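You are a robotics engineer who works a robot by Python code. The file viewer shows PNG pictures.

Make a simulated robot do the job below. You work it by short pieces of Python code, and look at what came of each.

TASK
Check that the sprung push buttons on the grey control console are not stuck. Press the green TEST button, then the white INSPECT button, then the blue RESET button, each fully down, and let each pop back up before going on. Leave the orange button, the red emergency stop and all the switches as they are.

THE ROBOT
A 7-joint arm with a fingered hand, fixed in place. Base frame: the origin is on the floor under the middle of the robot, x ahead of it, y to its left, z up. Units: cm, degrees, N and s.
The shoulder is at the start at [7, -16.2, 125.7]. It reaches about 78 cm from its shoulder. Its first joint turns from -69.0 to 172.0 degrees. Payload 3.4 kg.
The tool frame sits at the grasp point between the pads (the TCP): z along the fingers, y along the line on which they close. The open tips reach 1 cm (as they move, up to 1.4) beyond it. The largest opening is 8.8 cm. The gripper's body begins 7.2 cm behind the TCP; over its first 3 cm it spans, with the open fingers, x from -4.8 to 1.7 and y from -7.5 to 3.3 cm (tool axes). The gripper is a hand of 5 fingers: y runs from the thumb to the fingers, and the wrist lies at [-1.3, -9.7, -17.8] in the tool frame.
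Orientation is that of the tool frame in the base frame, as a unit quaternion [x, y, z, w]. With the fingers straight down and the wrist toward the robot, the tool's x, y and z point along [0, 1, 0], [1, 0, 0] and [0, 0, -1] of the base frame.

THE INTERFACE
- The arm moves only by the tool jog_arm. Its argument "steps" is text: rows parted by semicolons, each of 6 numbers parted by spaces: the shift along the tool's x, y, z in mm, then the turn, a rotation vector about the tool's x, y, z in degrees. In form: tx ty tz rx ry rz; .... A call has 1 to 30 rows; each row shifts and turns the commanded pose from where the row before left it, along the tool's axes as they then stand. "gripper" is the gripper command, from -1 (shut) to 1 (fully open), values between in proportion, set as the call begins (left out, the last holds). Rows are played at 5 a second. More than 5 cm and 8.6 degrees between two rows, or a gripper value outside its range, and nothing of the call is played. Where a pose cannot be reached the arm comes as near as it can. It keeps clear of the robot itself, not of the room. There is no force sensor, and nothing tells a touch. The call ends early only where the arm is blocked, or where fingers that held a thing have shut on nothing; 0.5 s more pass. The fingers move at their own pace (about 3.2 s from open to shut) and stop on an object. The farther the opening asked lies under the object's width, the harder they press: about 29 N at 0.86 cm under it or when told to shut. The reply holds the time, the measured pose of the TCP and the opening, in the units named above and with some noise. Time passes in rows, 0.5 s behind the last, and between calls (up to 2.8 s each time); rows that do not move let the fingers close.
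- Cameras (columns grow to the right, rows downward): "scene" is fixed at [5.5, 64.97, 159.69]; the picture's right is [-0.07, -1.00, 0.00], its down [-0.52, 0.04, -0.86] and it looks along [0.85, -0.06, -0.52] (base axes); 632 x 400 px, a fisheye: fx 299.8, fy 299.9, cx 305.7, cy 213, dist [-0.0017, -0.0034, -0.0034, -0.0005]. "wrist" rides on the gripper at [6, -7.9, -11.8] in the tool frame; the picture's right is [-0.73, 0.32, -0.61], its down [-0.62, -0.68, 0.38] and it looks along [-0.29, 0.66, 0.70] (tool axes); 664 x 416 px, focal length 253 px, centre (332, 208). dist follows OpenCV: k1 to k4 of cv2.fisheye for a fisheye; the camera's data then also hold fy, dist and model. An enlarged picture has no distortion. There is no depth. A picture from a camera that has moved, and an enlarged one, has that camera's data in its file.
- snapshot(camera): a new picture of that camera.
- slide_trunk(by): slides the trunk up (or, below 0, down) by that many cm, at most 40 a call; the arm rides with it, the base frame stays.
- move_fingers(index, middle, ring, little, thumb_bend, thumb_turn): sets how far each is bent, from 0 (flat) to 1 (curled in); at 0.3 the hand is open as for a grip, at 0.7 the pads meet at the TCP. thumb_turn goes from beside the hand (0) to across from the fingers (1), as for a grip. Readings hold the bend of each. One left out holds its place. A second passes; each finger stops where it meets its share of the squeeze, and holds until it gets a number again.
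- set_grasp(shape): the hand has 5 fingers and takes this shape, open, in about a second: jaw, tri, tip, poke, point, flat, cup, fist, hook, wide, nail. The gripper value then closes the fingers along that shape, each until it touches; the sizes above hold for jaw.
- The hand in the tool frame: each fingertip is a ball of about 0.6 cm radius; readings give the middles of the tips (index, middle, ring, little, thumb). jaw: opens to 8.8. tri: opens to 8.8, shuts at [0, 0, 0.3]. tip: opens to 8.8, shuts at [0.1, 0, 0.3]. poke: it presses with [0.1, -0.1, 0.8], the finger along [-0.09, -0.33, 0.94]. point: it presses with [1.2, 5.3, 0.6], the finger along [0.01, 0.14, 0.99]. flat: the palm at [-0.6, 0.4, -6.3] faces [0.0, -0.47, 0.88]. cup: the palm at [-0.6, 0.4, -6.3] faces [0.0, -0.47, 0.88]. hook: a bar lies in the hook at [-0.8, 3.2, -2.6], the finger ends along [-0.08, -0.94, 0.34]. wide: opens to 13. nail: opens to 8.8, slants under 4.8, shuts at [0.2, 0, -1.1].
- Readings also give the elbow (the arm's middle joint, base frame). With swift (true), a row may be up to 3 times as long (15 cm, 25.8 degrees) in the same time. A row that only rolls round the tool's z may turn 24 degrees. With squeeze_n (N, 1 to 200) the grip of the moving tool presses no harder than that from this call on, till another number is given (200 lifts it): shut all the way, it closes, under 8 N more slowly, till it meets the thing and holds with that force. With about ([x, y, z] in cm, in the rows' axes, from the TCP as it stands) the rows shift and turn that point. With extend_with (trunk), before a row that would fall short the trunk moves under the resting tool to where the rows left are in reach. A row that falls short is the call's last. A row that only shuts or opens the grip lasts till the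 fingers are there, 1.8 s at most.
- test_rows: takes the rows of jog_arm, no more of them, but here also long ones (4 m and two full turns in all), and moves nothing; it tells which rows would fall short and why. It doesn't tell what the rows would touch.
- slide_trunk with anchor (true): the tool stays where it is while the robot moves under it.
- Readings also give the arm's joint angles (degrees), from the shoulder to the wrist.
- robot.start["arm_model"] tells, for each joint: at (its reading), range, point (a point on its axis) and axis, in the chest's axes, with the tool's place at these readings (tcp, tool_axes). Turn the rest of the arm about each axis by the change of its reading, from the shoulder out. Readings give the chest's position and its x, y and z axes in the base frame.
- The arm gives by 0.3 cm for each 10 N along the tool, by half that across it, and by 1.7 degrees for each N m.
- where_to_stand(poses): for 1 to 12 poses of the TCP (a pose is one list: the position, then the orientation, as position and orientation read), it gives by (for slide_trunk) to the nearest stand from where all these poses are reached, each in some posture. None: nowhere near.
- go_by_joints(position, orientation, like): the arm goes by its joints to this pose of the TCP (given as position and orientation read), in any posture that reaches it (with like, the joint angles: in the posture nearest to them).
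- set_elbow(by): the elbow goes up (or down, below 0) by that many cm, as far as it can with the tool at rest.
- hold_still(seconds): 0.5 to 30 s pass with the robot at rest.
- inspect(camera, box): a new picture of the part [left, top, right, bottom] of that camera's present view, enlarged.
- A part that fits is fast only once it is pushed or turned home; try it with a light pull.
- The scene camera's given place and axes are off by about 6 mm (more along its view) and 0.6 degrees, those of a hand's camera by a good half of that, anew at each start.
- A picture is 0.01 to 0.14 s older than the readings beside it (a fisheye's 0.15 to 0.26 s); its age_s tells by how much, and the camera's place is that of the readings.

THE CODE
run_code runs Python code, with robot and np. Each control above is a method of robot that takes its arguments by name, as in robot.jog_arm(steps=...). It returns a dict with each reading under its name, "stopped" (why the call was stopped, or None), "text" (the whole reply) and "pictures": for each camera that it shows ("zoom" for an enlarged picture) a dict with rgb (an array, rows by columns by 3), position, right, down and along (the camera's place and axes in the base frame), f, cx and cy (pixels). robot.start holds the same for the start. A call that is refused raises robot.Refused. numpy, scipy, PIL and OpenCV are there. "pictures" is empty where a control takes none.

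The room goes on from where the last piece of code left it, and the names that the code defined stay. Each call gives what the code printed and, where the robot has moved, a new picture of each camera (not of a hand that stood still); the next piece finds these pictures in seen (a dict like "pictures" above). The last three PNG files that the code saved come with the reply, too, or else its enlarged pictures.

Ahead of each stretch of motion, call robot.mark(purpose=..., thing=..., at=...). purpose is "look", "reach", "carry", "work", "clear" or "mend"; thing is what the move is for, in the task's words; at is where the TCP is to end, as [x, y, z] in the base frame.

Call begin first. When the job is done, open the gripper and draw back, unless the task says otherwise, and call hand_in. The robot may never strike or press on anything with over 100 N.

Request:
begin()

```text
The code runs in /workdir/runs/start0.
t: 0.0
position: [54.85, 0.5, 132.6]
orientation: [0.707, 0.707, 0.0, -0.001]
width: 8.79
shape: jaw
bend: [0.3, 0.3, 0.3, 0.3, 0.3, 0.97]
fingertips: [[0.52, 4.85, 0.22], [-0.91, 4.98, 0.24], [-2.3, 4.99, 0.01], [-3.61, 4.77, -1.64], [0.06, -4.99, 0.12]]
joint angles: [129.7, 15.9, -100.7, 77.9, 94.6, -80.8, 61.5]
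elbow: [30.68, -22.09, 144.7]
trunk travel left (down, up): [-74.3, 19.7]
chest position: [0.09, -0.09, 125.74]
chest axes: [[1.0, -0.0002, -0.0009], [0.0002, 1.0, 0.001], [0.0009, -0.001, 1.0]]
at 0 s; pictures: scene, wrist
```

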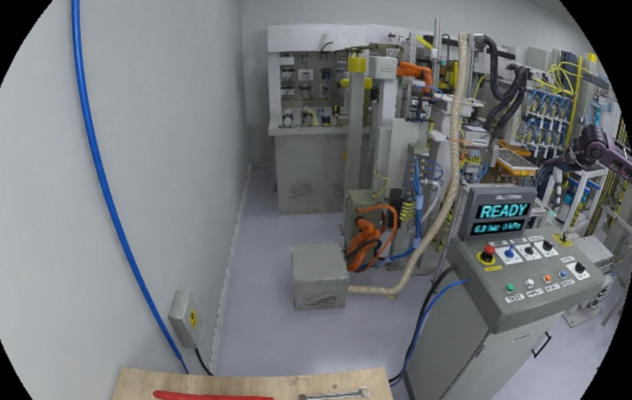

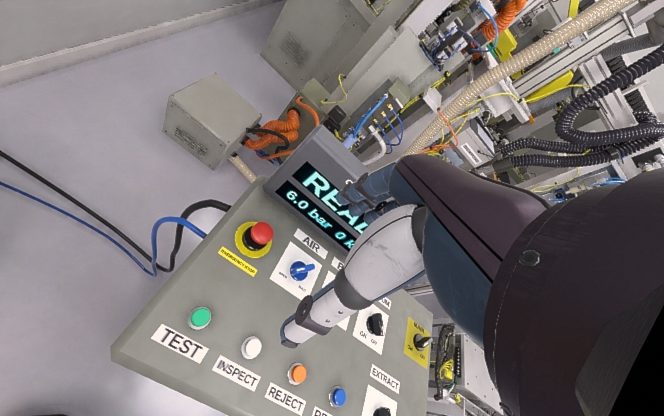

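```python
from PIL import Image
import json
st=robot.start
for k,v in st.items():
    if k!='pictures': print(k,v)
for c,p in st['pictures'].items():
    print(c,{k:v for k,v in p.items() if k!='rgb'})
z1=robot.inspect(camera='scene',box=[470,225,600,325])['pictures']['zoom']
z2=robot.inspect(camera='wrist',box=[160,280,380,416])['pictures']['zoom']
for n,z in (('z1',z1),('z2',z2)):
    print({k:v for k,v in z.items() if k!='rgb'},z['rgb'].shape)
    Image.fromarray(z['rgb']).save(n+'.png')
```

```text
stopped None
text t: 0.0
position: [54.85, 0.5, 132.6]
orientation: [0.707, 0.707, 0.0, -0.001]
width: 8.79
shape: jaw
bend: [0.3, 0.3, 0.3, 0.3, 0.3, 0.97]
fingertips: [[0.52, 4.85, 0.22], [-0.91, 4.98, 0.24], [-2.3, 4.99, 0.01], [-3.61, 4.77, -1.64], [0.06, -4.99, 0.12]]
joint angles: [129.7, 15.9, -100.7, 77.9, 94.6, -80.8, 61.5]
elbow: [30.68, -22.09, 144.7]
trunk travel left (down, up): [-74.3, 19.7]
chest position: [0.09, -0.09, 125.74]
chest axes: [[1.0, -0.0002, -0.0009], [0.0002, 1.0, 0.001], [0.0009, -0.001, 1.0]]
t 0.0
position [54.85, 0.5, 132.6]
orientation [0.707, 0.707, 0.0, -0.001]
width 8.79
shape jaw
bend [0.3, 0.3, 0.3, 0.3, 0.3, 0.97]
fingertips [[0.52, 4.85, 0.22], [-0.91, 4.98, 0.24], [-2.3, 4.99, 0.01], [-3.61, 4.77, -1.64], [0.06, -4.99, 0.12]]
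joint angles [129.7, 15.9, -100.7, 77.9, 94.6, -80.8, 61.5]
elbow [30.68, -22.09, 144.7]
trunk travel left (down, up) [-74.3, 19.7]
chest position [0.09, -0.09, 125.74]
chest axes [[1.0, -0.0002, -0.0009], [0.0002, 1.0, 0.001], [0.0009, -0.001, 1.0]]
arm_model {'at': [129.66, 15.86, -100.72, 77.92, 94.65, -80.79, 61.46], 'range': [[-66.0, 170.0], [-23.0, 147.0], [-147.0, 147.0], [2.0, 144.0], [-164.0, 164.0], [-81.0, 81.0], [-172.0, 172.0]], 'point': [[6.88, -9.38, 0.02], [6.88, -16.04, 0.02], [13.74, -18.57, 5.72], [30.67, -21.77, 19.1], [36.49, -15.85, 22.1], [44.89, -0.45, 24.86], [48.2, -0.46, 20.47]], 'axis': [[0.0, -1.0, 0.001], [0.639, -0.0008, -0.7692], [0.7399, -0.2727, 0.615], [-0.5887, 0.1798, 0.7881], [0.4731, 0.8672, 0.1556], [0.701, -0.4774, 0.5298], [0.6025, -0.0009, -0.7981]], 'slides': [False, False, False, False, False, False, False], 'tcp': [54.59, 0.79, 7.09], 'tool_axes': [[0.0003, 1.0, -0.0009], [1.0, -0.0003, 0.0009], [0.0009, -0.0009, -1.0]]}
scene {'position': array([  5.5 ,  64.97, 159.69]), 'right': array([-0.0714, -0.9974,  0.    ]), 'down': array([-0.5158,  0.0369, -0.8559]), 'along': array([ 0.8537, -0.0611, -0.5172]), 'f': 299.8, 'cx': 305.7, 'cy': 213.0, 'fy': 299.9, 'dist': array([-0.0017, -0.0034, -0.0034, -0.0005]), 'model': 'fisheye', 'age_s': 0.184}
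wrist {'position': array([ 47.03,   6.36, 144.5 ]), 'right': array([ 0.3232, -0.7269,  0.6059]), 'down': array([-0.6824, -0.6226, -0.3829]), 'along': array([ 0.6556, -0.2897, -0.6973]), 'f': 253.4, 'cx': 332.0, 'cy': 208.0, 'age_s': 0.017}
{'position': array([  5.5 ,  64.97, 159.69]), 'right': array([-0.0714, -0.9974,  0.    ]), 'down': array([-0.5158,  0.0369, -0.8559]), 'along': array([ 0.8537, -0.0611, -0.5172]), 'f': 591.6, 'cx': -361.8, 'cy': 113.6, 'age_s': 0.184} (632, 632, 3)
{'position': array([ 47.03,   6.36, 144.5 ]), 'right': array([ 0.3232, -0.7269,  0.6059]), 'down': array([-0.6824, -0.6226, -0.3829]), 'along': array([ 0.6556, -0.2897, -0.6973]), 'f': 764.7, 'cx': 519.1, 'cy': -211.8, 'age_s': 0.017} (416, 664, 3)
at 0 s; pictures: z1.png, z2.png
```

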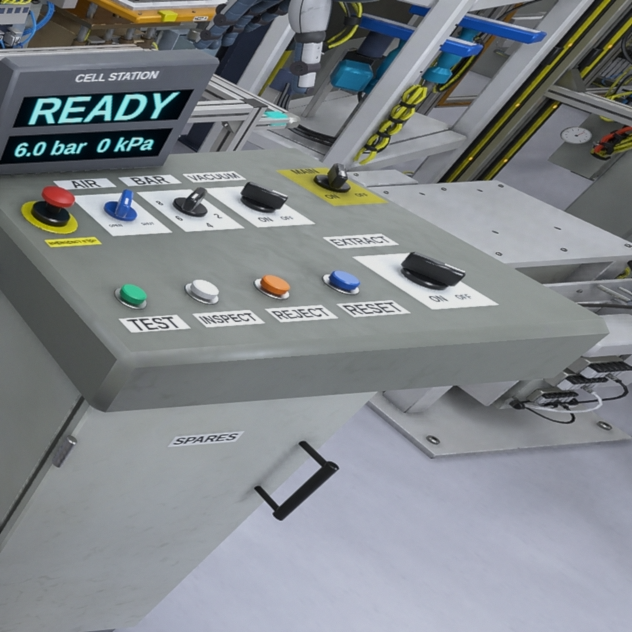

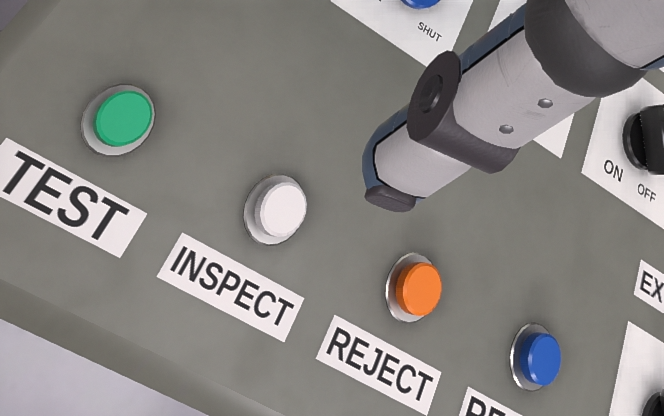

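```python
z3=robot.inspect(camera='scene',box=[500,255,580,305])['pictures']['zoom']
z4=robot.inspect(camera='wrist',box=[100,200,445,416])['pictures']['zoom']
for n,z in (('z3',z3),('z4',z4)):
    print({k:v for k,v in z.items() if k!='rgb'},z['rgb'].shape)
    im=Image.fromarray(z['rgb']); im.resize((im.width*2,im.height*2),Image.LANCZOS).save(n+'.png')
```

```text
{'position': array([  5.5 ,  64.97, 159.69]), 'right': array([-0.0714, -0.9974,  0.    ]), 'down': array([-0.5158,  0.0369, -0.8559]), 'along': array([ 0.8537, -0.0611, -0.5172]), 'f': 1009.7, 'cx': -772.9, 'cy': -3.1, 'age_s': 0.184} (632, 632, 3)
{'position': array([ 47.03,   6.36, 144.5 ]), 'right': array([ 0.3232, -0.7269,  0.6059]), 'down': array([-0.6824, -0.6226, -0.3829]), 'along': array([ 0.6556, -0.2897, -0.6973]), 'f': 487.6, 'cx': 446.5, 'cy': 15.7, 'age_s': 0.017} (416, 664, 3)
at 0 s; pictures: z3.png, z4.png
```

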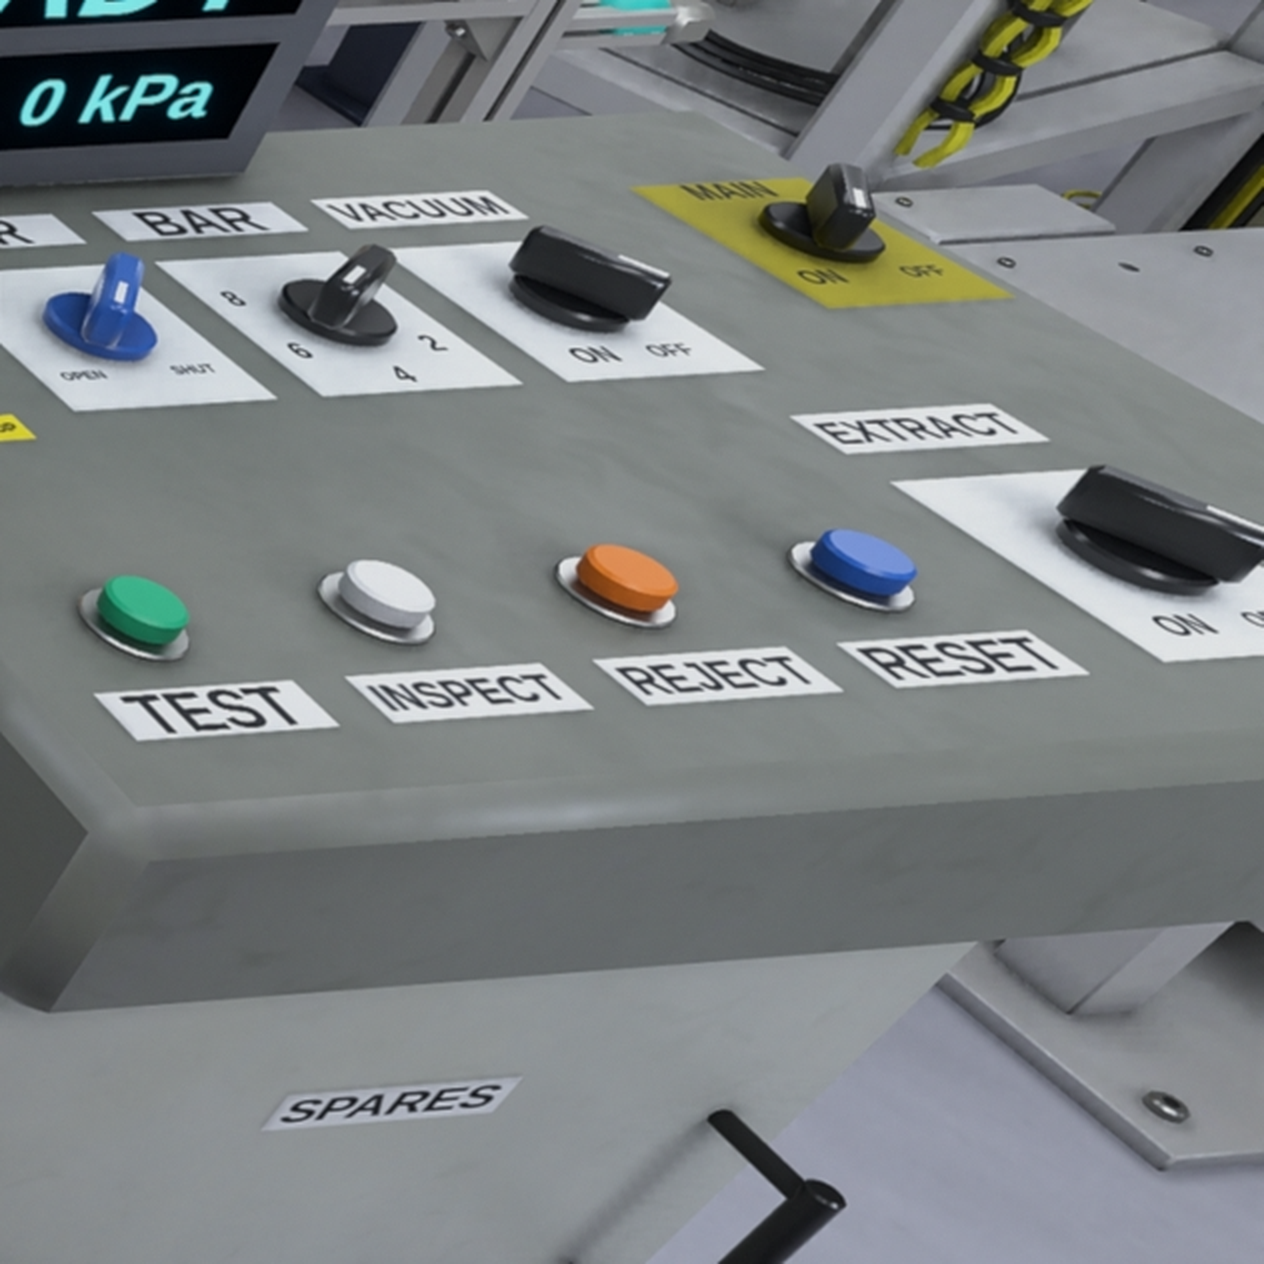

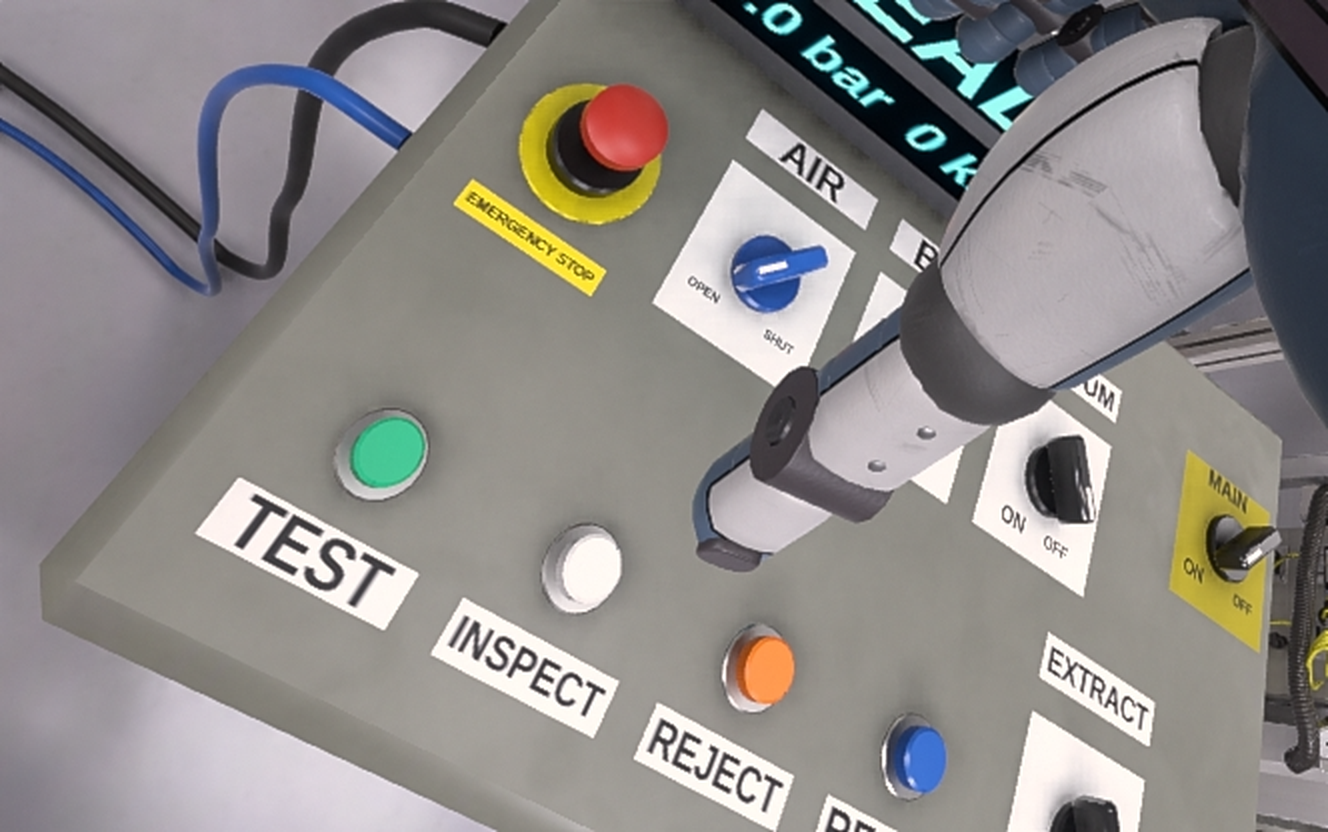

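```python
def ray(p,u,v):
    d=p['along']+p['right']*(u-p['cx'])/p['f']+p['down']*(v-p['cy'])/p['f']
    return np.array(p['position'],float),d/np.linalg.norm(d)
def tri(rays):
    A=np.zeros((3,3));b=np.zeros(3)
    for o,d in rays:
        M=np.eye(3)-np.outer(d,d);A+=M;b+=M@o
    x=np.linalg.solve(A,b)
    return x,[np.linalg.norm(np.cross(x-o,d)) for o,d in rays]
def proj(p,x):
    d=np.array(x)-p['position']; z=d@p['along']
    return np.array([p['cx']+p['f']*(d@p['right'])/z,p['cy']+p['f']*(d@p['down'])/z])
M={'green':((145,602),(389,452)),'white':((389,586),(591,566)),'orange':((629,570),(768,670)),'blue':((866,554),(924,760)),
'T_tl':((94,694),(240,478)),'T_tr':((294,680),(418,571)),'T_br':((340,726),(386,630)),'T_bl':((137,741),(195,534)),
'I_tl':((346,677),(464,599)),'I_tr':((542,663),(618,681)),'I_br':((594,709),(596,738)),'I_bl':((393,723),(430,652)),
'R_tl':((593,660),(657,704)),'R_tr':((785,647),(794,775)),'R_bl':((645,706),(634,756)),'S_tl':((838,644),(827,795)),
'E_tl':((790,416),(1048,632)),'E_tr':((990,404),(1154,707)),'E_br':((1050,440),(1150,746)),'E_bl':((843,454),(1038,673)),
'M_tl':((631,187),(1188,450)),'M_bl':((830,308),(1170,589)),'M_br':((1015,297),(1259,651)),
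'V_bl':((567,381),(973,521)),'V_br':((765,369),(1084,597)),'B_br':((522,383),(948,503)),'A_bl':((75,411),(653,302))}
P={}
for k,(a,b) in M.items():
    x,e=tri([ray(z3,a[0]/2,a[1]/2),ray(z4,b[0]/2,b[1]/2)]);P[k]=x;print(k,x.round(2),np.round(e,2))
Q=np.array([v for k,v in P.items() if '_' in k]);c0=Q.mean(0)
n=np.linalg.svd(Q-c0)[2][2];n*=np.sign(n[2]);print(n,c0,((Q-c0)@n).round(2),np.degrees(np.arccos(n[2])))
for k in ['green','white','orange','blue']:print(k,(P[k]-c0)@n)
```

```text
green [ 53.53  -0.57 102.04] [0.61 0.61]
white [ 53.45  -9.74 102.26] [0.73 0.73]
orange [ 53.33 -18.98 102.39] [0.76 0.76]
blue [ 53.28 -28.27 102.47] [0.82 0.82]
T_tl [ 50.85   2.98 100.59] [0.64 0.64]
T_tr [ 50.77  -4.24 100.86] [0.78 0.78]
T_br [ 48.86  -4.41 100.63] [0.72 0.72]
T_bl [ 48.88   2.99 100.51] [0.67 0.67]
I_tl [ 50.73  -6.3  100.8 ] [0.71 0.71]
I_tr [ 50.66 -13.52 101.  ] [0.81 0.81]
I_br [ 48.8 -13.8 100.7] [0.78 0.78]
I_bl [ 48.83  -6.26 100.69] [0.78 0.78]
R_tl [ 50.63 -15.51 100.98] [0.78 0.78]
R_tr [ 50.66 -22.94 100.94] [0.85 0.85]
R_bl [ 48.8  -15.66 100.7 ] [0.83 0.83]
S_tl [ 50.58 -24.85 101.02] [0.87 0.87]
E_tl [ 61.15 -34.69 101.7 ] [0.82 0.82]
E_tr [ 60.96 -43.33 101.8 ] [0.8 0.8]
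E_br [ 59.24 -44.02 101.36] [0.88 0.88]
E_bl [ 59.25 -34.95 101.37] [0.87 0.87]
M_tl [ 74.66 -41.53 103.08] [0.65 0.65]
M_bl [ 66.93 -42.98 102.06] [0.79 0.79]
M_br [ 67.13 -51.98 101.85] [0.9 0.9]
V_bl [ 63.79 -27.8  101.76] [0.69 0.69]
V_br [ 63.77 -36.6  101.78] [0.76 0.76]
B_br [ 63.87 -25.94 101.71] [0.66 0.66]
A_bl [ 64.1   -6.76 101.27] [0.53 0.53]
[-0.06283059  0.00793746  0.99799264] [ 56.69037924 -22.2655448  101.26810478] [-0.11  0.1   0.   -0.06  0.03  0.18 -0.01  0.04  0.14  0.05 -0.02  0.11
  0.05  0.1  -0.24 -0.16  0.53 -0.02 -0.31  0.01 -0.04 -0.04 -0.34] 3.6309706349592172
green 1.1424420250725302
white 1.2949773671952427
orange 1.36026602402793
blue 1.3630502567797793
at 0 s; pictures: none, as the robot has not moved
```

```python
from scipy.spatial.transform import Rotation as Rot
from scipy.optimize import least_squares
import cv2
def vdir(p,idx,lines):
    N=[]
    for L in lines:
        D=np.array([ray(p,M[k][idx][0]/2,M[k][idx][1]/2)[1] for k in L])
        u,s,vt=np.linalg.svd(D);N.append(vt[2]*s[1])
    return np.linalg.svd(np.array(N))[2][2]
H=[['T_tl','T_tr','I_tl','I_tr','R_tl','R_tr','S_tl'],['T_bl','T_br','I_bl','I_br','R_bl'],['A_bl','B_br','V_bl','V_br'],['E_tl','E_tr'],['M_bl','M_br'],['green','white','orange','blue']]
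V=[['T_tl','T_bl'],['T_tr','T_br'],['I_tl','I_bl'],['I_tr','I_br'],['R_tl','R_bl'],['E_tl','E_bl'],['E_tr','E_br'],['M_tl','M_bl']]
for p,i in ((z3,0),(z4,1)):
    h=vdir(p,i,H);v=vdir(p,i,V);print(h.round(3),v.round(3),h@v,np.cross(h,v).round(3))
R0=Rot.from_quat(st['orientation']).as_matrix();p0=np.array(st['position'])
z5=robot.inspect(camera='scene',box=[520,130,620,230])['pictures']['zoom']
im=cv2.resize(z5['rgb'],None,fx=2,fy=2,interpolation=cv2.INTER_CUBIC)
for t in st['fingertips']:
    w=p0+R0@np.array(t);uv=proj(z5,w)*2;print(w,uv)
    cv2.circle(im,tuple(int(a) for a in uv),4,(255,0,0),-1)
Image.fromarray(im).save('z5.png')
im=cv2.resize(st['pictures']['wrist']['rgb'],None,fx=2,fy=2,interpolation=cv2.INTER_CUBIC)
for t in st['fingertips']:
    w=p0+R0@np.array(t);uv=proj(st['pictures']['wrist'],w)*2
    cv2.circle(im,tuple(int(a) for a in uv),4,(255,0,0),-1)
Image.fromarray(im).save('w0.png')
```

```text
[ 0.007  1.    -0.019] [ 0.995 -0.095 -0.043] -0.08702093098568485 [-0.045 -0.018 -0.995]
[-0.004 -1.    -0.001] [1.    0.006 0.003] -0.009784766398542427 [-0.003 -0.001  1.   ]
[ 59.6996845    1.0203155  132.37387598] [ 73.27050192 747.73653297]
[ 59.82965465  -0.40965465 132.35166951] [ 96.59258944 746.24407119]
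[ 59.83997856  -1.79997856 132.57968886] [123.50391934 741.38445865]
[ 59.62231128  -3.11231128 134.22814383] [167.25018359 713.16737525]
[ 49.85983532   0.56016468 132.48714309] [272.04504981 837.06847263]
at 0 s; pictures: z5.png, w0.png
```

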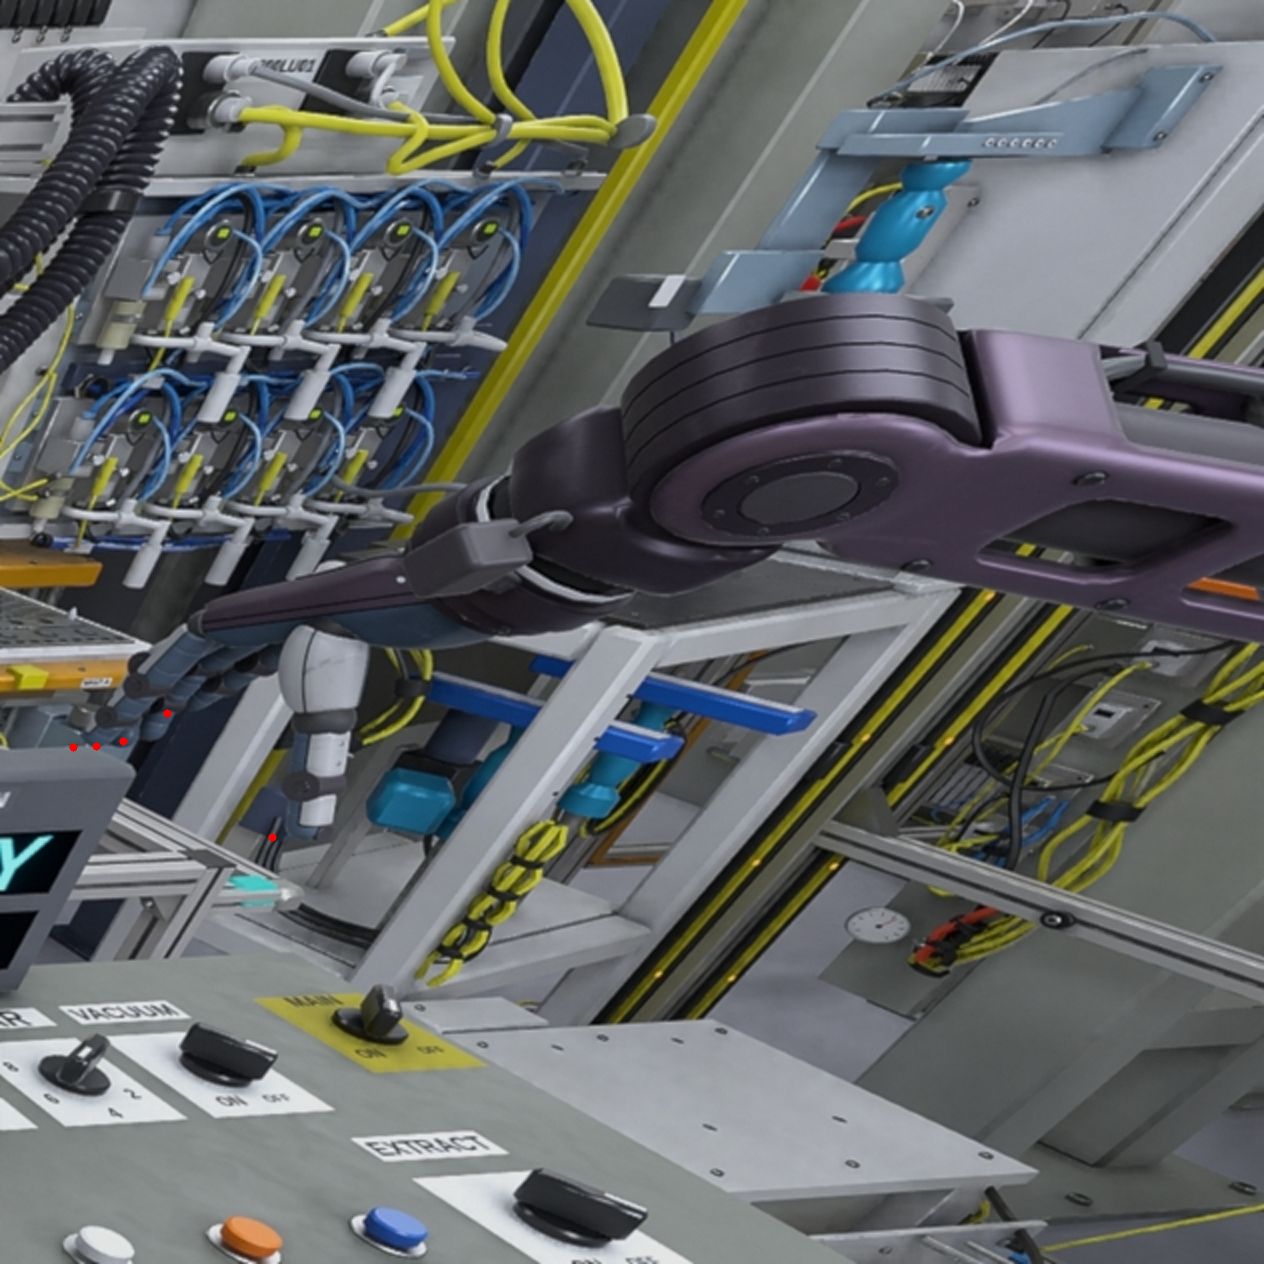

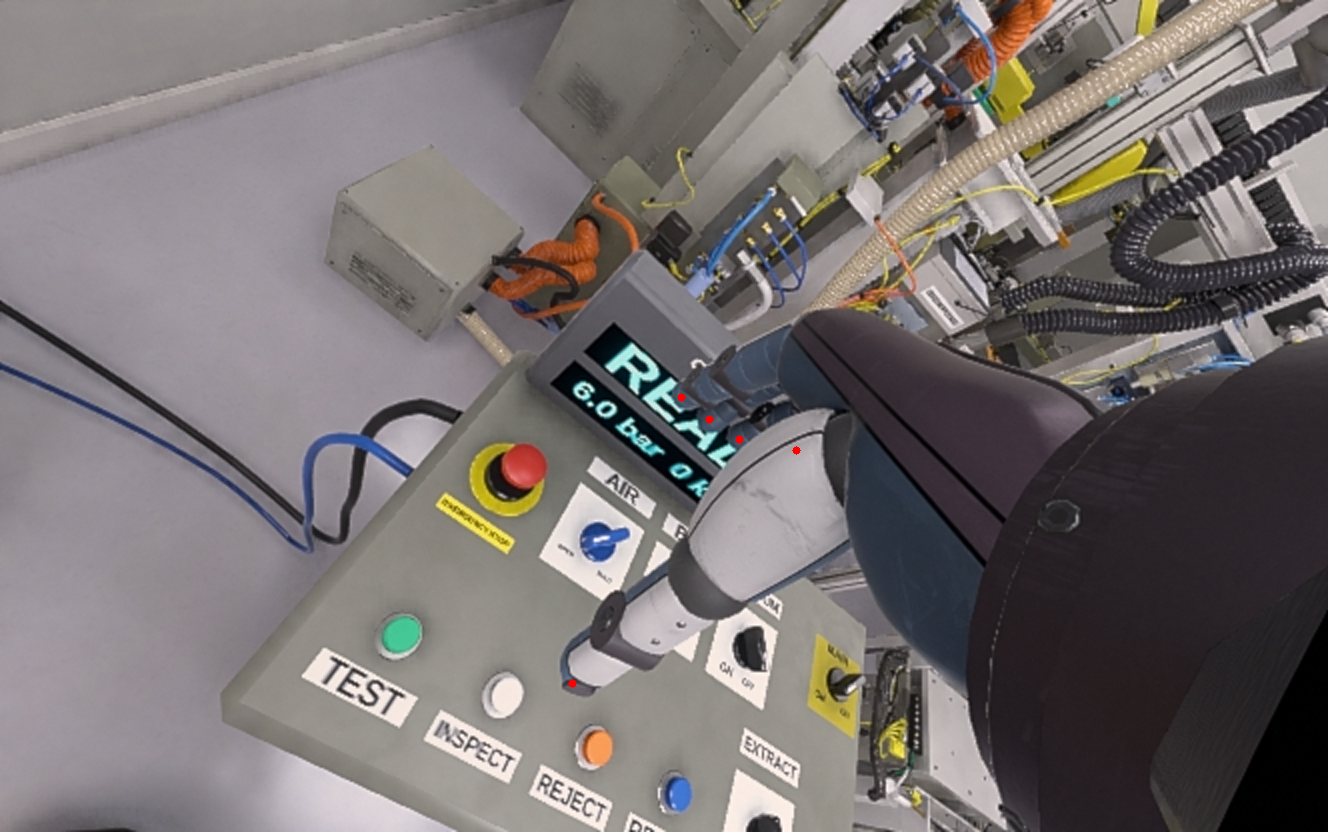

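```python
def adj(p,d):
    q=dict(p);R=Rot.from_rotvec(np.radians(d[3:6])).as_matrix()
    q['position']=np.array(p['position'])+d[:3]
    for k in('right','down','along'):q[k]=R@p[k]
    return q
keys=list(M)
tips=[p0+R0@np.array(t) for t in st['fingertips']]
def res(x):
    ds,dw=x[:6],x[6:12];zp,zc=x[12:14];XY=x[14:].reshape(-1,2)
    a,b,c=adj(z3,ds),adj(z4,dw),adj(z5,ds);r=[]
    for k,xy in zip(keys,XY):
        X=np.r_[xy,zp if '_' in k else zc]
        r+=list((proj(a,X)*2-M[k][0])/2);r+=list((proj(b,X)*2-M[k][1])/1.5)
    r+=list((proj(c,tips[4])*2-[298,828])/5)+list((proj(c,tips[0])*2-[96,736])/6)
    r+=list(ds[:3]/.6)+list(ds[3:]/.5)+list(dw[:3]/.3)+list(dw[3:]/.3)
    return np.array(r)
x0=np.r_[np.zeros(12),101,102.2,np.array([P[k][:2] for k in keys]).ravel()]
s=least_squares(res,x0);print(s.cost,s.x[:14].round(2));print(s.x[14:22].reshape(-1,2).round(2))
print(np.sqrt(np.diag(np.linalg.inv(s.jac.T@s.jac)))[:22].round(2))
B={k:np.r_[s.x[14+2*i:16+2*i],s.x[13]] for i,k in enumerate(keys[:4])}
ds0=s.x[:6].copy()
Rd=np.array([[0,1,0],[1,0,0],[0,0,-1.]]).T
def rows_to(pa,Ra,wps,maxd=3.0,maxa=6):
    rows=[]
    for pb,Rb in wps:
        rv=Rot.from_matrix(Ra.T@Rb).as_rotvec()
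        n=int(max(1,np.ceil(np.linalg.norm(pb-pa)/maxd),np.ceil(np.degrees(np.linalg.norm(rv))/maxa)))
        Rc=Ra
        for i in range(n):
            rows.append(np.r_[Rc.T@(pb-pa)/n*10,np.degrees(rv)/n]);Rc=Rc@Rot.from_rotvec(rv/n).as_matrix()
        pa,Ra=pb,Rb
    return rows
def fmt(rows):return '; '.join(' '.join('%.3f'%a for a in r) for r in rows)
for tilt in (0,10,19):
    Rt=Rot.from_euler('y',-tilt,degrees=True).as_matrix()@Rd
    print(tilt,Rt@[-.09,-.33,.94])
    off=Rt@[.1,-.1,.8]
    w=[]
    for k in('green','white','blue'):
        w+=[(B[k]-off+[0,0,4],Rt),(B[k]-off+[0,0,-1],Rt),(B[k]-off+[0,0,4],Rt)]
    print(robot.test_rows(steps=fmt(rows_to(p0,R0,w,100,100)))['text'])
```

```text
14.774960807571773 [ 5.000e-01  2.300e-01 -2.300e-01  6.000e-01 -1.100e-01 -1.000e-01
 -2.800e-01 -2.700e-01  3.300e-01 -7.000e-02  2.200e-01  1.800e-01
  9.935e+01  1.007e+02]
[[ 53.91  -0.76]
 [ 53.93 -10.32]
 [ 53.88 -19.93]
 [ 53.87 -29.54]]
[0.42 0.49 0.32 0.17 0.22 0.22 0.23 0.27 0.21 0.23 0.26 0.22 0.43 0.42
 0.28 0.33 0.28 0.4  0.3  0.49 0.31 0.58]
0 [-0.33 -0.09 -0.94]
every row is in reach
fingertips at the last pose, as now bent (base frame): [[58.8, -29.0, 105.4], [58.9, -30.4, 105.3], [58.9, -31.8, 105.6], [58.7, -33.1, 107.3], [48.9, -29.5, 105.5]]
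10 [-0.16175727 -0.09       -0.98302319]
every row is in reach
fingertips at the last pose, as now bent (base frame): [[58.6, -29.0, 106.3], [58.7, -30.4, 106.2], [58.6, -31.8, 106.5], [58.2, -33.1, 108.1], [48.8, -29.5, 104.7]]
19 [-0.00598706 -0.09       -0.99622495]
every row is in reach
fingertips at the last pose, as now bent (base frame): [[58.3, -29.0, 107.0], [58.4, -30.4, 107.0], [58.3, -31.8, 107.3], [57.6, -33.1, 108.7], [48.9, -29.5, 103.9]]
at 0 s; pictures: scene, wrist
```

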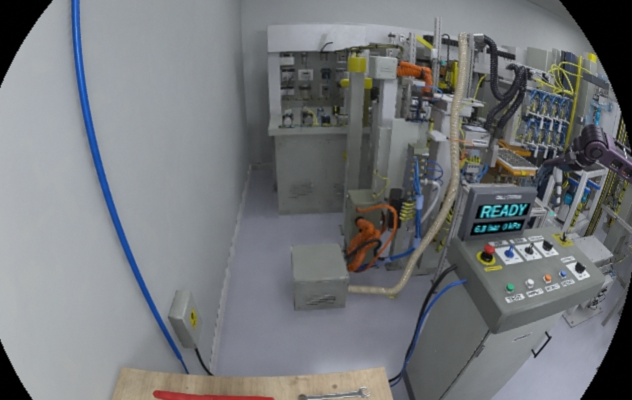

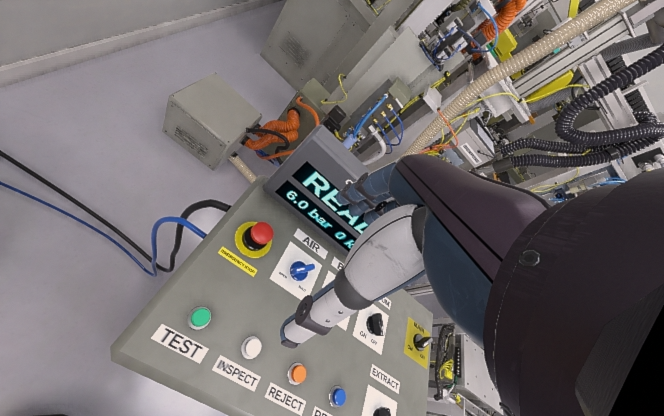

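```python
robot.mark(purpose='reach',thing='green TEST button',at=[53.8,-0.8,106.5])
r=robot.set_grasp(shape='poke');print(r['text'])
```

```text
t: 1.6
position: [54.81, 0.55, 132.62]
orientation: [0.707, 0.707, 0.0, -0.001]
width: 0.01
shape: poke
bend: [0.67, 0.89, 0.92, 0.92, 1.0, 0.9]
fingertips: [[0.19, 0.43, 0.33], [-0.8, -0.28, -3.39], [-2.07, -0.57, -4.3], [-3.21, -0.79, -4.61], [1.09, 0.23, -3.07]]
joint angles: [129.7, 15.8, -100.7, 77.9, 94.7, -80.8, 61.5]
elbow: [30.68, -22.09, 144.7]
trunk travel left (down, up): [-74.3, 19.7]
chest position: [0.08, -0.09, 125.74]
chest axes: [[1.0, 0.0, -0.0009], [0.0, 1.0, 0.001], [0.0009, -0.001, 1.0]]
at 2 s; pictures: scene, wrist
```

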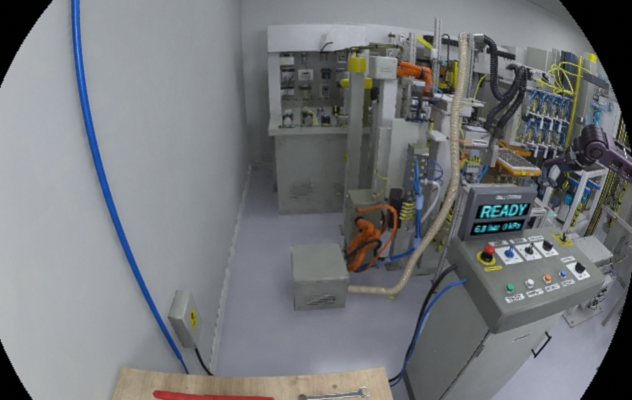

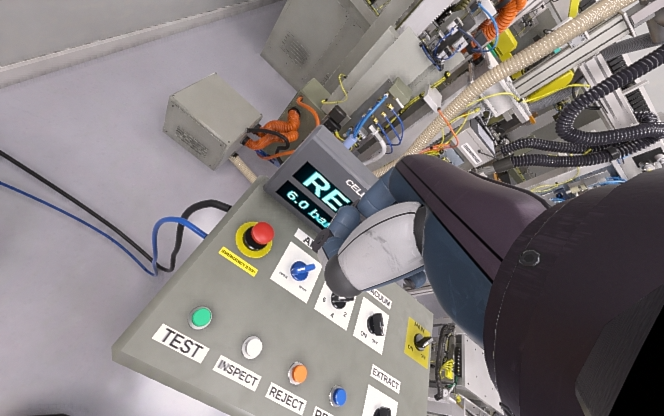

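```python
Rt=Rot.from_euler('y',-15,degrees=True).as_matrix()@Rd
tipc=np.array(r['fingertips'][0])
def tcp_for(pt): # TCP that puts the underside of the fingertip ball at pt
    return np.array(pt)+[0,0,0.6]-Rt@tipc
cur_p=p0.copy();cur_R=R0.copy()
def go(wps,maxd=3.0,maxa=6,extra=[]):
    global cur_p,cur_R
    rows=rows_to(cur_p,cur_R,wps,maxd,maxa)+extra
    r=robot.jog_arm(steps=fmt(rows));cur_p,cur_R=wps[-1]
    print(r['text'],r['stopped'],'cmd',cur_p.round(2));return r
tg=tcp_for(B['green']+[0,0,4])
robot.mark(purpose='reach',thing='green TEST button',at=tg.tolist())
r1=go([(tg,Rt)],maxd=3)
w1=robot.snapshot(camera='wrist')['pictures']['wrist']
z6=robot.inspect(camera='wrist',box=[180,180,540,416])['pictures']['zoom']
z7=robot.inspect(camera='scene',box=[490,250,570,305])['pictures']['zoom']
def sv(z,n,s=2):Image.fromarray(cv2.resize(z['rgb'],None,fx=s,fy=s,interpolation=cv2.INTER_CUBIC)).save(n+'.png')
sv(z6,'z6');sv(z7,'z7')
```

```text
t: 4.8
position: [53.25, -0.9, 105.69]
orientation: [0.701, 0.701, 0.092, 0.093]
width: 0.01
shape: poke
bend: [0.71, 0.93, 0.95, 0.96, 1.0, 1.0]
fingertips: [[0.1, 0.04, 0.27], [-0.77, -0.32, -3.97], [-2.08, -0.65, -4.73], [-3.02, -0.65, -5.17], [0.53, -0.24, -3.58]]
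joint angles: [110.1, 18.9, -125.5, 115.3, 39.4, -69.0, 116.4]
elbow: [35.65, -24.01, 134.42]
joints allow a turn about the tool's z of: [110.0, -60.0]
trunk travel left (down, up): [-74.3, 19.7]
chest position: [0.09, -0.09, 125.7]
chest axes: [[1.0, 0.0, -0.001], [0.0, 1.0, 0.001], [0.001, -0.001, 1.0]] None cmd [ 53.41  -0.95 105.51]
at 5 s; pictures: scene, wrist, z6.png, z7.png
```

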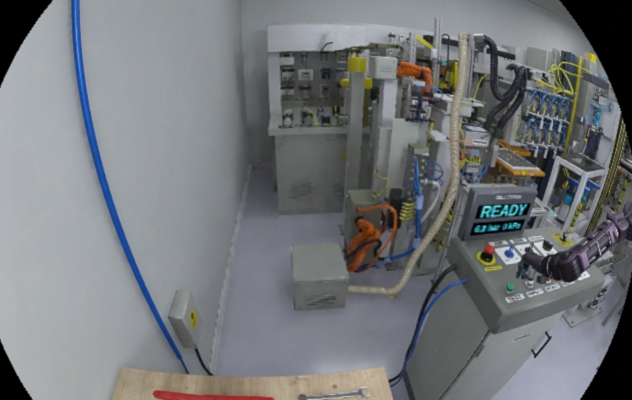

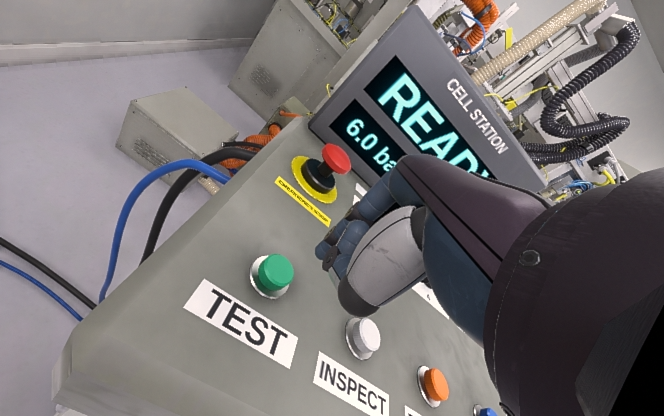

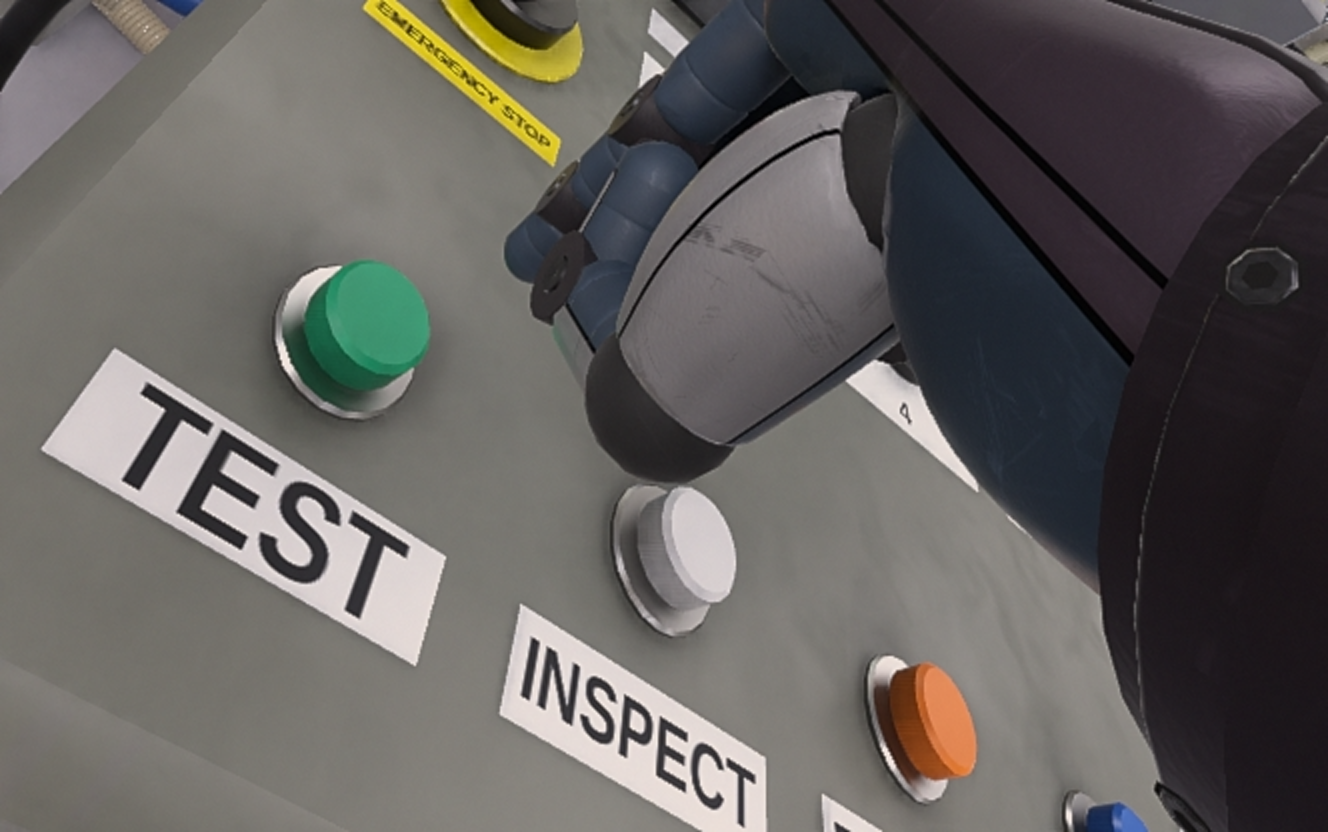

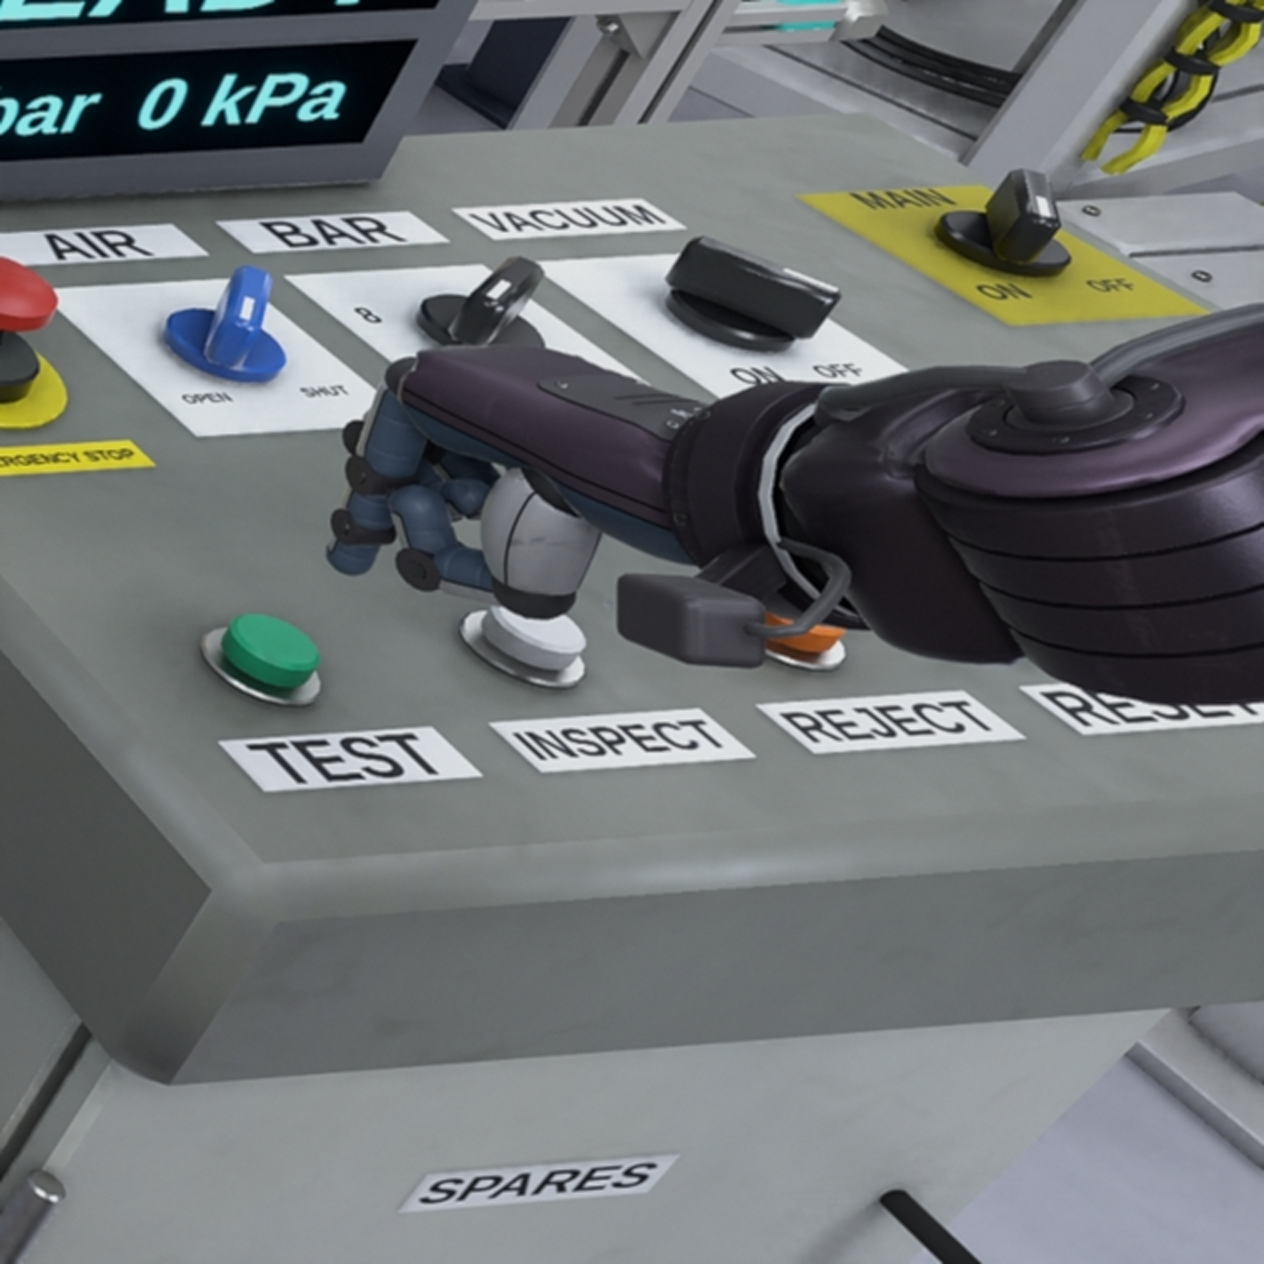

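```python
R1=Rot.from_quat(r1['orientation']).as_matrix();p1=np.array(r1['position'])
tipc=np.array(r1['fingertips'][0]);tip1=p1+R1@tipc
def adjw(p,d): # mount error in the camera's own axes
    C=np.array([p['right'],p['down'],p['along']]).T
    return adj(p,np.r_[C@d[:3],C@d[3:]])
M6={'green':(377,315),'white':(699,544),'orange':(946,719),'T_tl':(115,348),'T_tr':(446,556),'T_br':(416,665),'T_bl':(41,449),'I_tl':(521,604),'I_tr':(766,758),'I_bl':(500,713),'R_tl':(822,794)}
def res(x):
    ds,dw=x[:6],x[6:12];zp,zc=x[12:14];XY=x[14:-6].reshape(-1,2);e=x[-6:]
    a,b,c,d,f=adj(z3,ds),adjw(z4,dw+e),adj(z5,ds),adjw(z6,dw),adj(z7,ds);r=[]
    for k,xy in zip(keys,XY):
        X=np.r_[xy,zp if '_' in k else zc]
        r+=list((proj(a,X)*2-M[k][0])/2);r+=list((proj(b,X)*2-M[k][1])/1.5)
        if k in M6:r+=list((proj(d,X)*2-M6[k])/1.5)
    r+=list((proj(c,tips[4])*2-[298,828])/6)+list((proj(c,tips[0])*2-[96,736])/8)
    r+=list((proj(f,tip1)*2-[350,557])/4)+list((proj(d,tip1)*2-[533,252])/4)
    r+=list(ds[:3]/.6)+list(ds[3:]/.5)+list(dw[:3]/.3)+list(dw[3:]/.3)+list(e[:3]/.08)+list(e[3:]/.15)
    return np.array(r)
s2=least_squares(res,np.r_[s.x,np.zeros(6)]);print(s2.cost,s2.x[:14].round(2).tolist(),s2.x[-6:].round(2));print(s2.x[14:22].reshape(-1,2).round(2))
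print(np.sqrt(np.diag(np.linalg.inv(s2.jac.T@s2.jac)))[:22].round(2));print(s2.fun[-26:].round(1),tip1)
B={k:np.r_[s2.x[14+2*i:16+2*i],s2.x[13]] for i,k in enumerate(keys[:4])}
ds,dw=s2.x[:6],s2.x[6:12];zp=s2.x[12]
def circ(im,p,c,rad,col,sc=2):
    for t in np.linspace(0,2*np.pi,40,endpoint=False):
        uv=proj(p,np.array(c)+rad*np.array([np.cos(t),np.sin(t),0]))*sc
        cv2.circle(im,(int(round(uv[0])),int(round(uv[1]))),2,col,-1)
z8=robot.inspect(camera='wrist',box=[230,230,350,305])['pictures']['zoom']
im=cv2.resize(z8['rgb'],None,fx=2,fy=2,interpolation=cv2.INTER_CUBIC);pp=adjw(z8,dw)
circ(im,pp,B['green'],1.3,(255,0,0));circ(im,pp,np.r_[B['green'][:2],zp],2,(0,0,255));circ(im,pp,np.r_[B['green'][:2],zp+.3],1.45,(255,255,0))
Image.fromarray(im).save('z8.png')
```

```text
22.485760796615374 [0.66, -0.05, -0.27, 0.71, -0.24, -0.09, 0.12, 0.15, -0.73, 0.07, -0.25, -0.06, 99.98, 101.26] [-0.01 -0.02 -0.02  0.04 -0.02  0.05]
[[ 53.67  -0.15]
 [ 53.66  -9.65]
 [ 53.62 -19.13]
 [ 53.61 -28.57]]
[0.32 0.32 0.3  0.13 0.18 0.23 0.08 0.1  0.19 0.21 0.19 0.19 0.14 0.14
 0.14 0.11 0.14 0.13 0.15 0.15 0.17 0.17]
[ 0.8 -0.2  0.   0.3  0.7  0.8 -0.2 -0.8  1.1 -0.1 -0.5  1.4 -0.5 -0.2
  0.4  0.5 -2.4  0.2 -0.8 -0.2 -0.1 -0.3 -0.2  0.3 -0.2  0.4] [ 53.35868524  -0.80037127 105.43947728]
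at 5 s; pictures: z8.png
```

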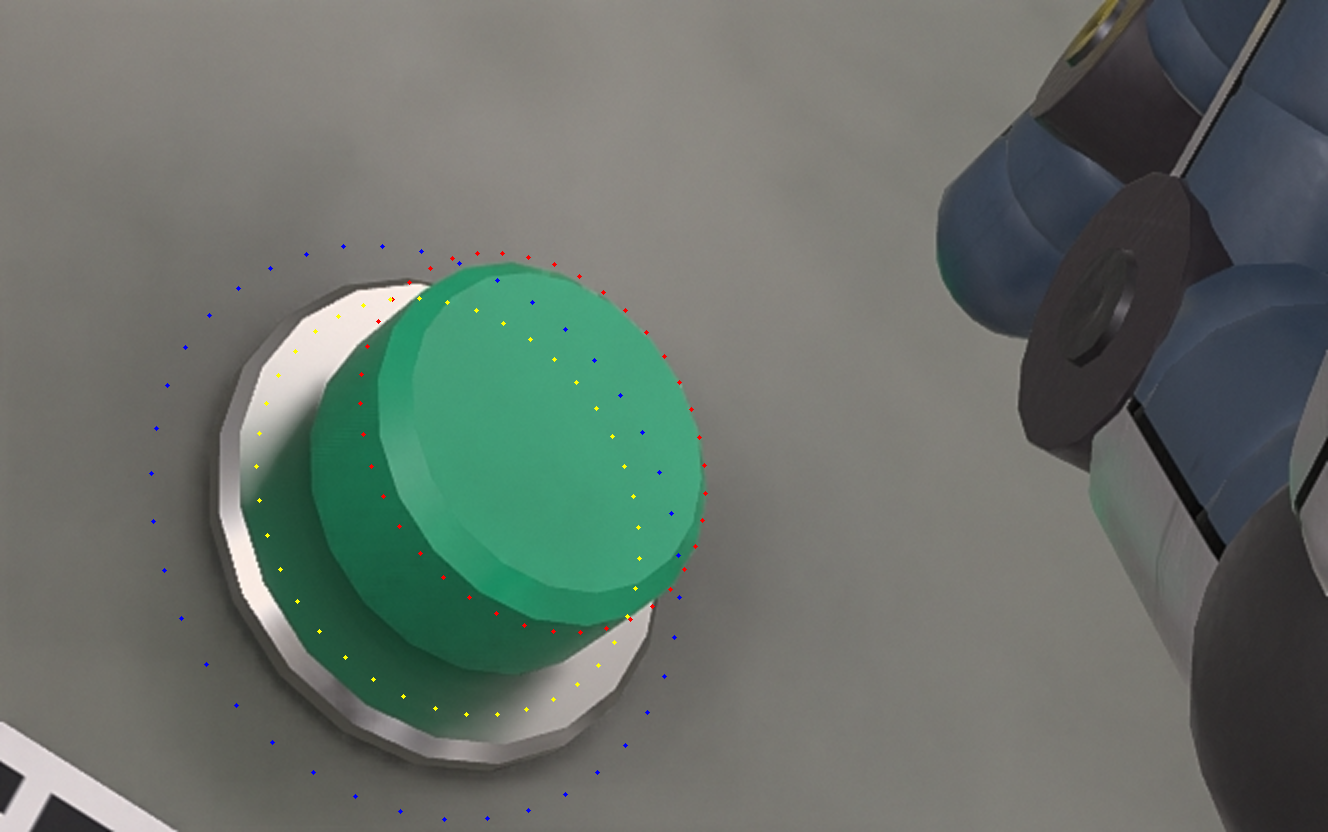

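```python
rr=[robot.snapshot(camera='wrist') for i in range(3)]
print([x.get('position') for x in rr])
pm=np.mean([x['position'] for x in rr],0) if rr[0].get('position') is not None else p1
bias=pm-cur_p;print(bias)
def T(k,h):return tcp_for(B[k]+[0,0,h])-bias
def play(segs):
    global cur_p
    rows=[]
    for p,d in segs:
        rows+=rows_to(cur_p,Rt,[(p,Rt)],d);cur_p=p
    r=robot.jog_arm(steps=fmt(rows))
    tip=np.array(r['position'])+Rot.from_quat(r['orientation']).as_matrix()@np.array(r['fingertips'][0])
    print(r['text'],r['stopped'],'\nexpected',(cur_p+bias).round(2),'tip underside',(tip-[0,0,.6]).round(2));return r
robot.mark(purpose='work',thing='green TEST button',at=T('green',-.95).tolist())
r2=play([(T('green',0.8),1.4),(T('green',-.95),.35)])
z9=robot.inspect(camera='wrist',box=[260,215,380,290])['pictures']['zoom'];sv(z9,'z9')
z10=robot.inspect(camera='scene',box=[495,270,535,300])['pictures']['zoom'];sv(z10,'z10',1.5)
```

```text
[None, None, None]
[-0.16309982  0.05356479  0.18443421]
t: 7.0
position: [53.7, -0.29, 101.79]
orientation: [0.701, 0.7, 0.095, 0.094]
width: 0.01
shape: poke
bend: [0.71, 0.93, 0.95, 0.96, 1.0, 1.0]
fingertips: [[0.26, 0.07, 0.31], [-0.77, -0.32, -3.97], [-2.08, -0.65, -4.73], [-3.02, -0.65, -5.17], [0.53, -0.24, -3.58]]
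joint angles: [104.3, 16.1, -127.4, 111.4, 34.0, -69.3, 119.6]
elbow: [37.1, -22.91, 131.59]
joints allow a turn about the tool's z of: [100.0, -180.0]
trunk travel left (down, up): [-74.3, 19.7]
chest position: [0.05, -0.25, 125.55]
chest axes: [[1.0, -0.0002, 0.0007], [0.0002, 1.0, 0.0017], [-0.0007, -0.0017, 1.0]] None 
expected [ 53.56  -0.25 101.16] tip underside [ 5.3850e+01 -3.0000e-02  1.0091e+02]
at 7 s; pictures: scene, wrist, z9.png, z10.png
```

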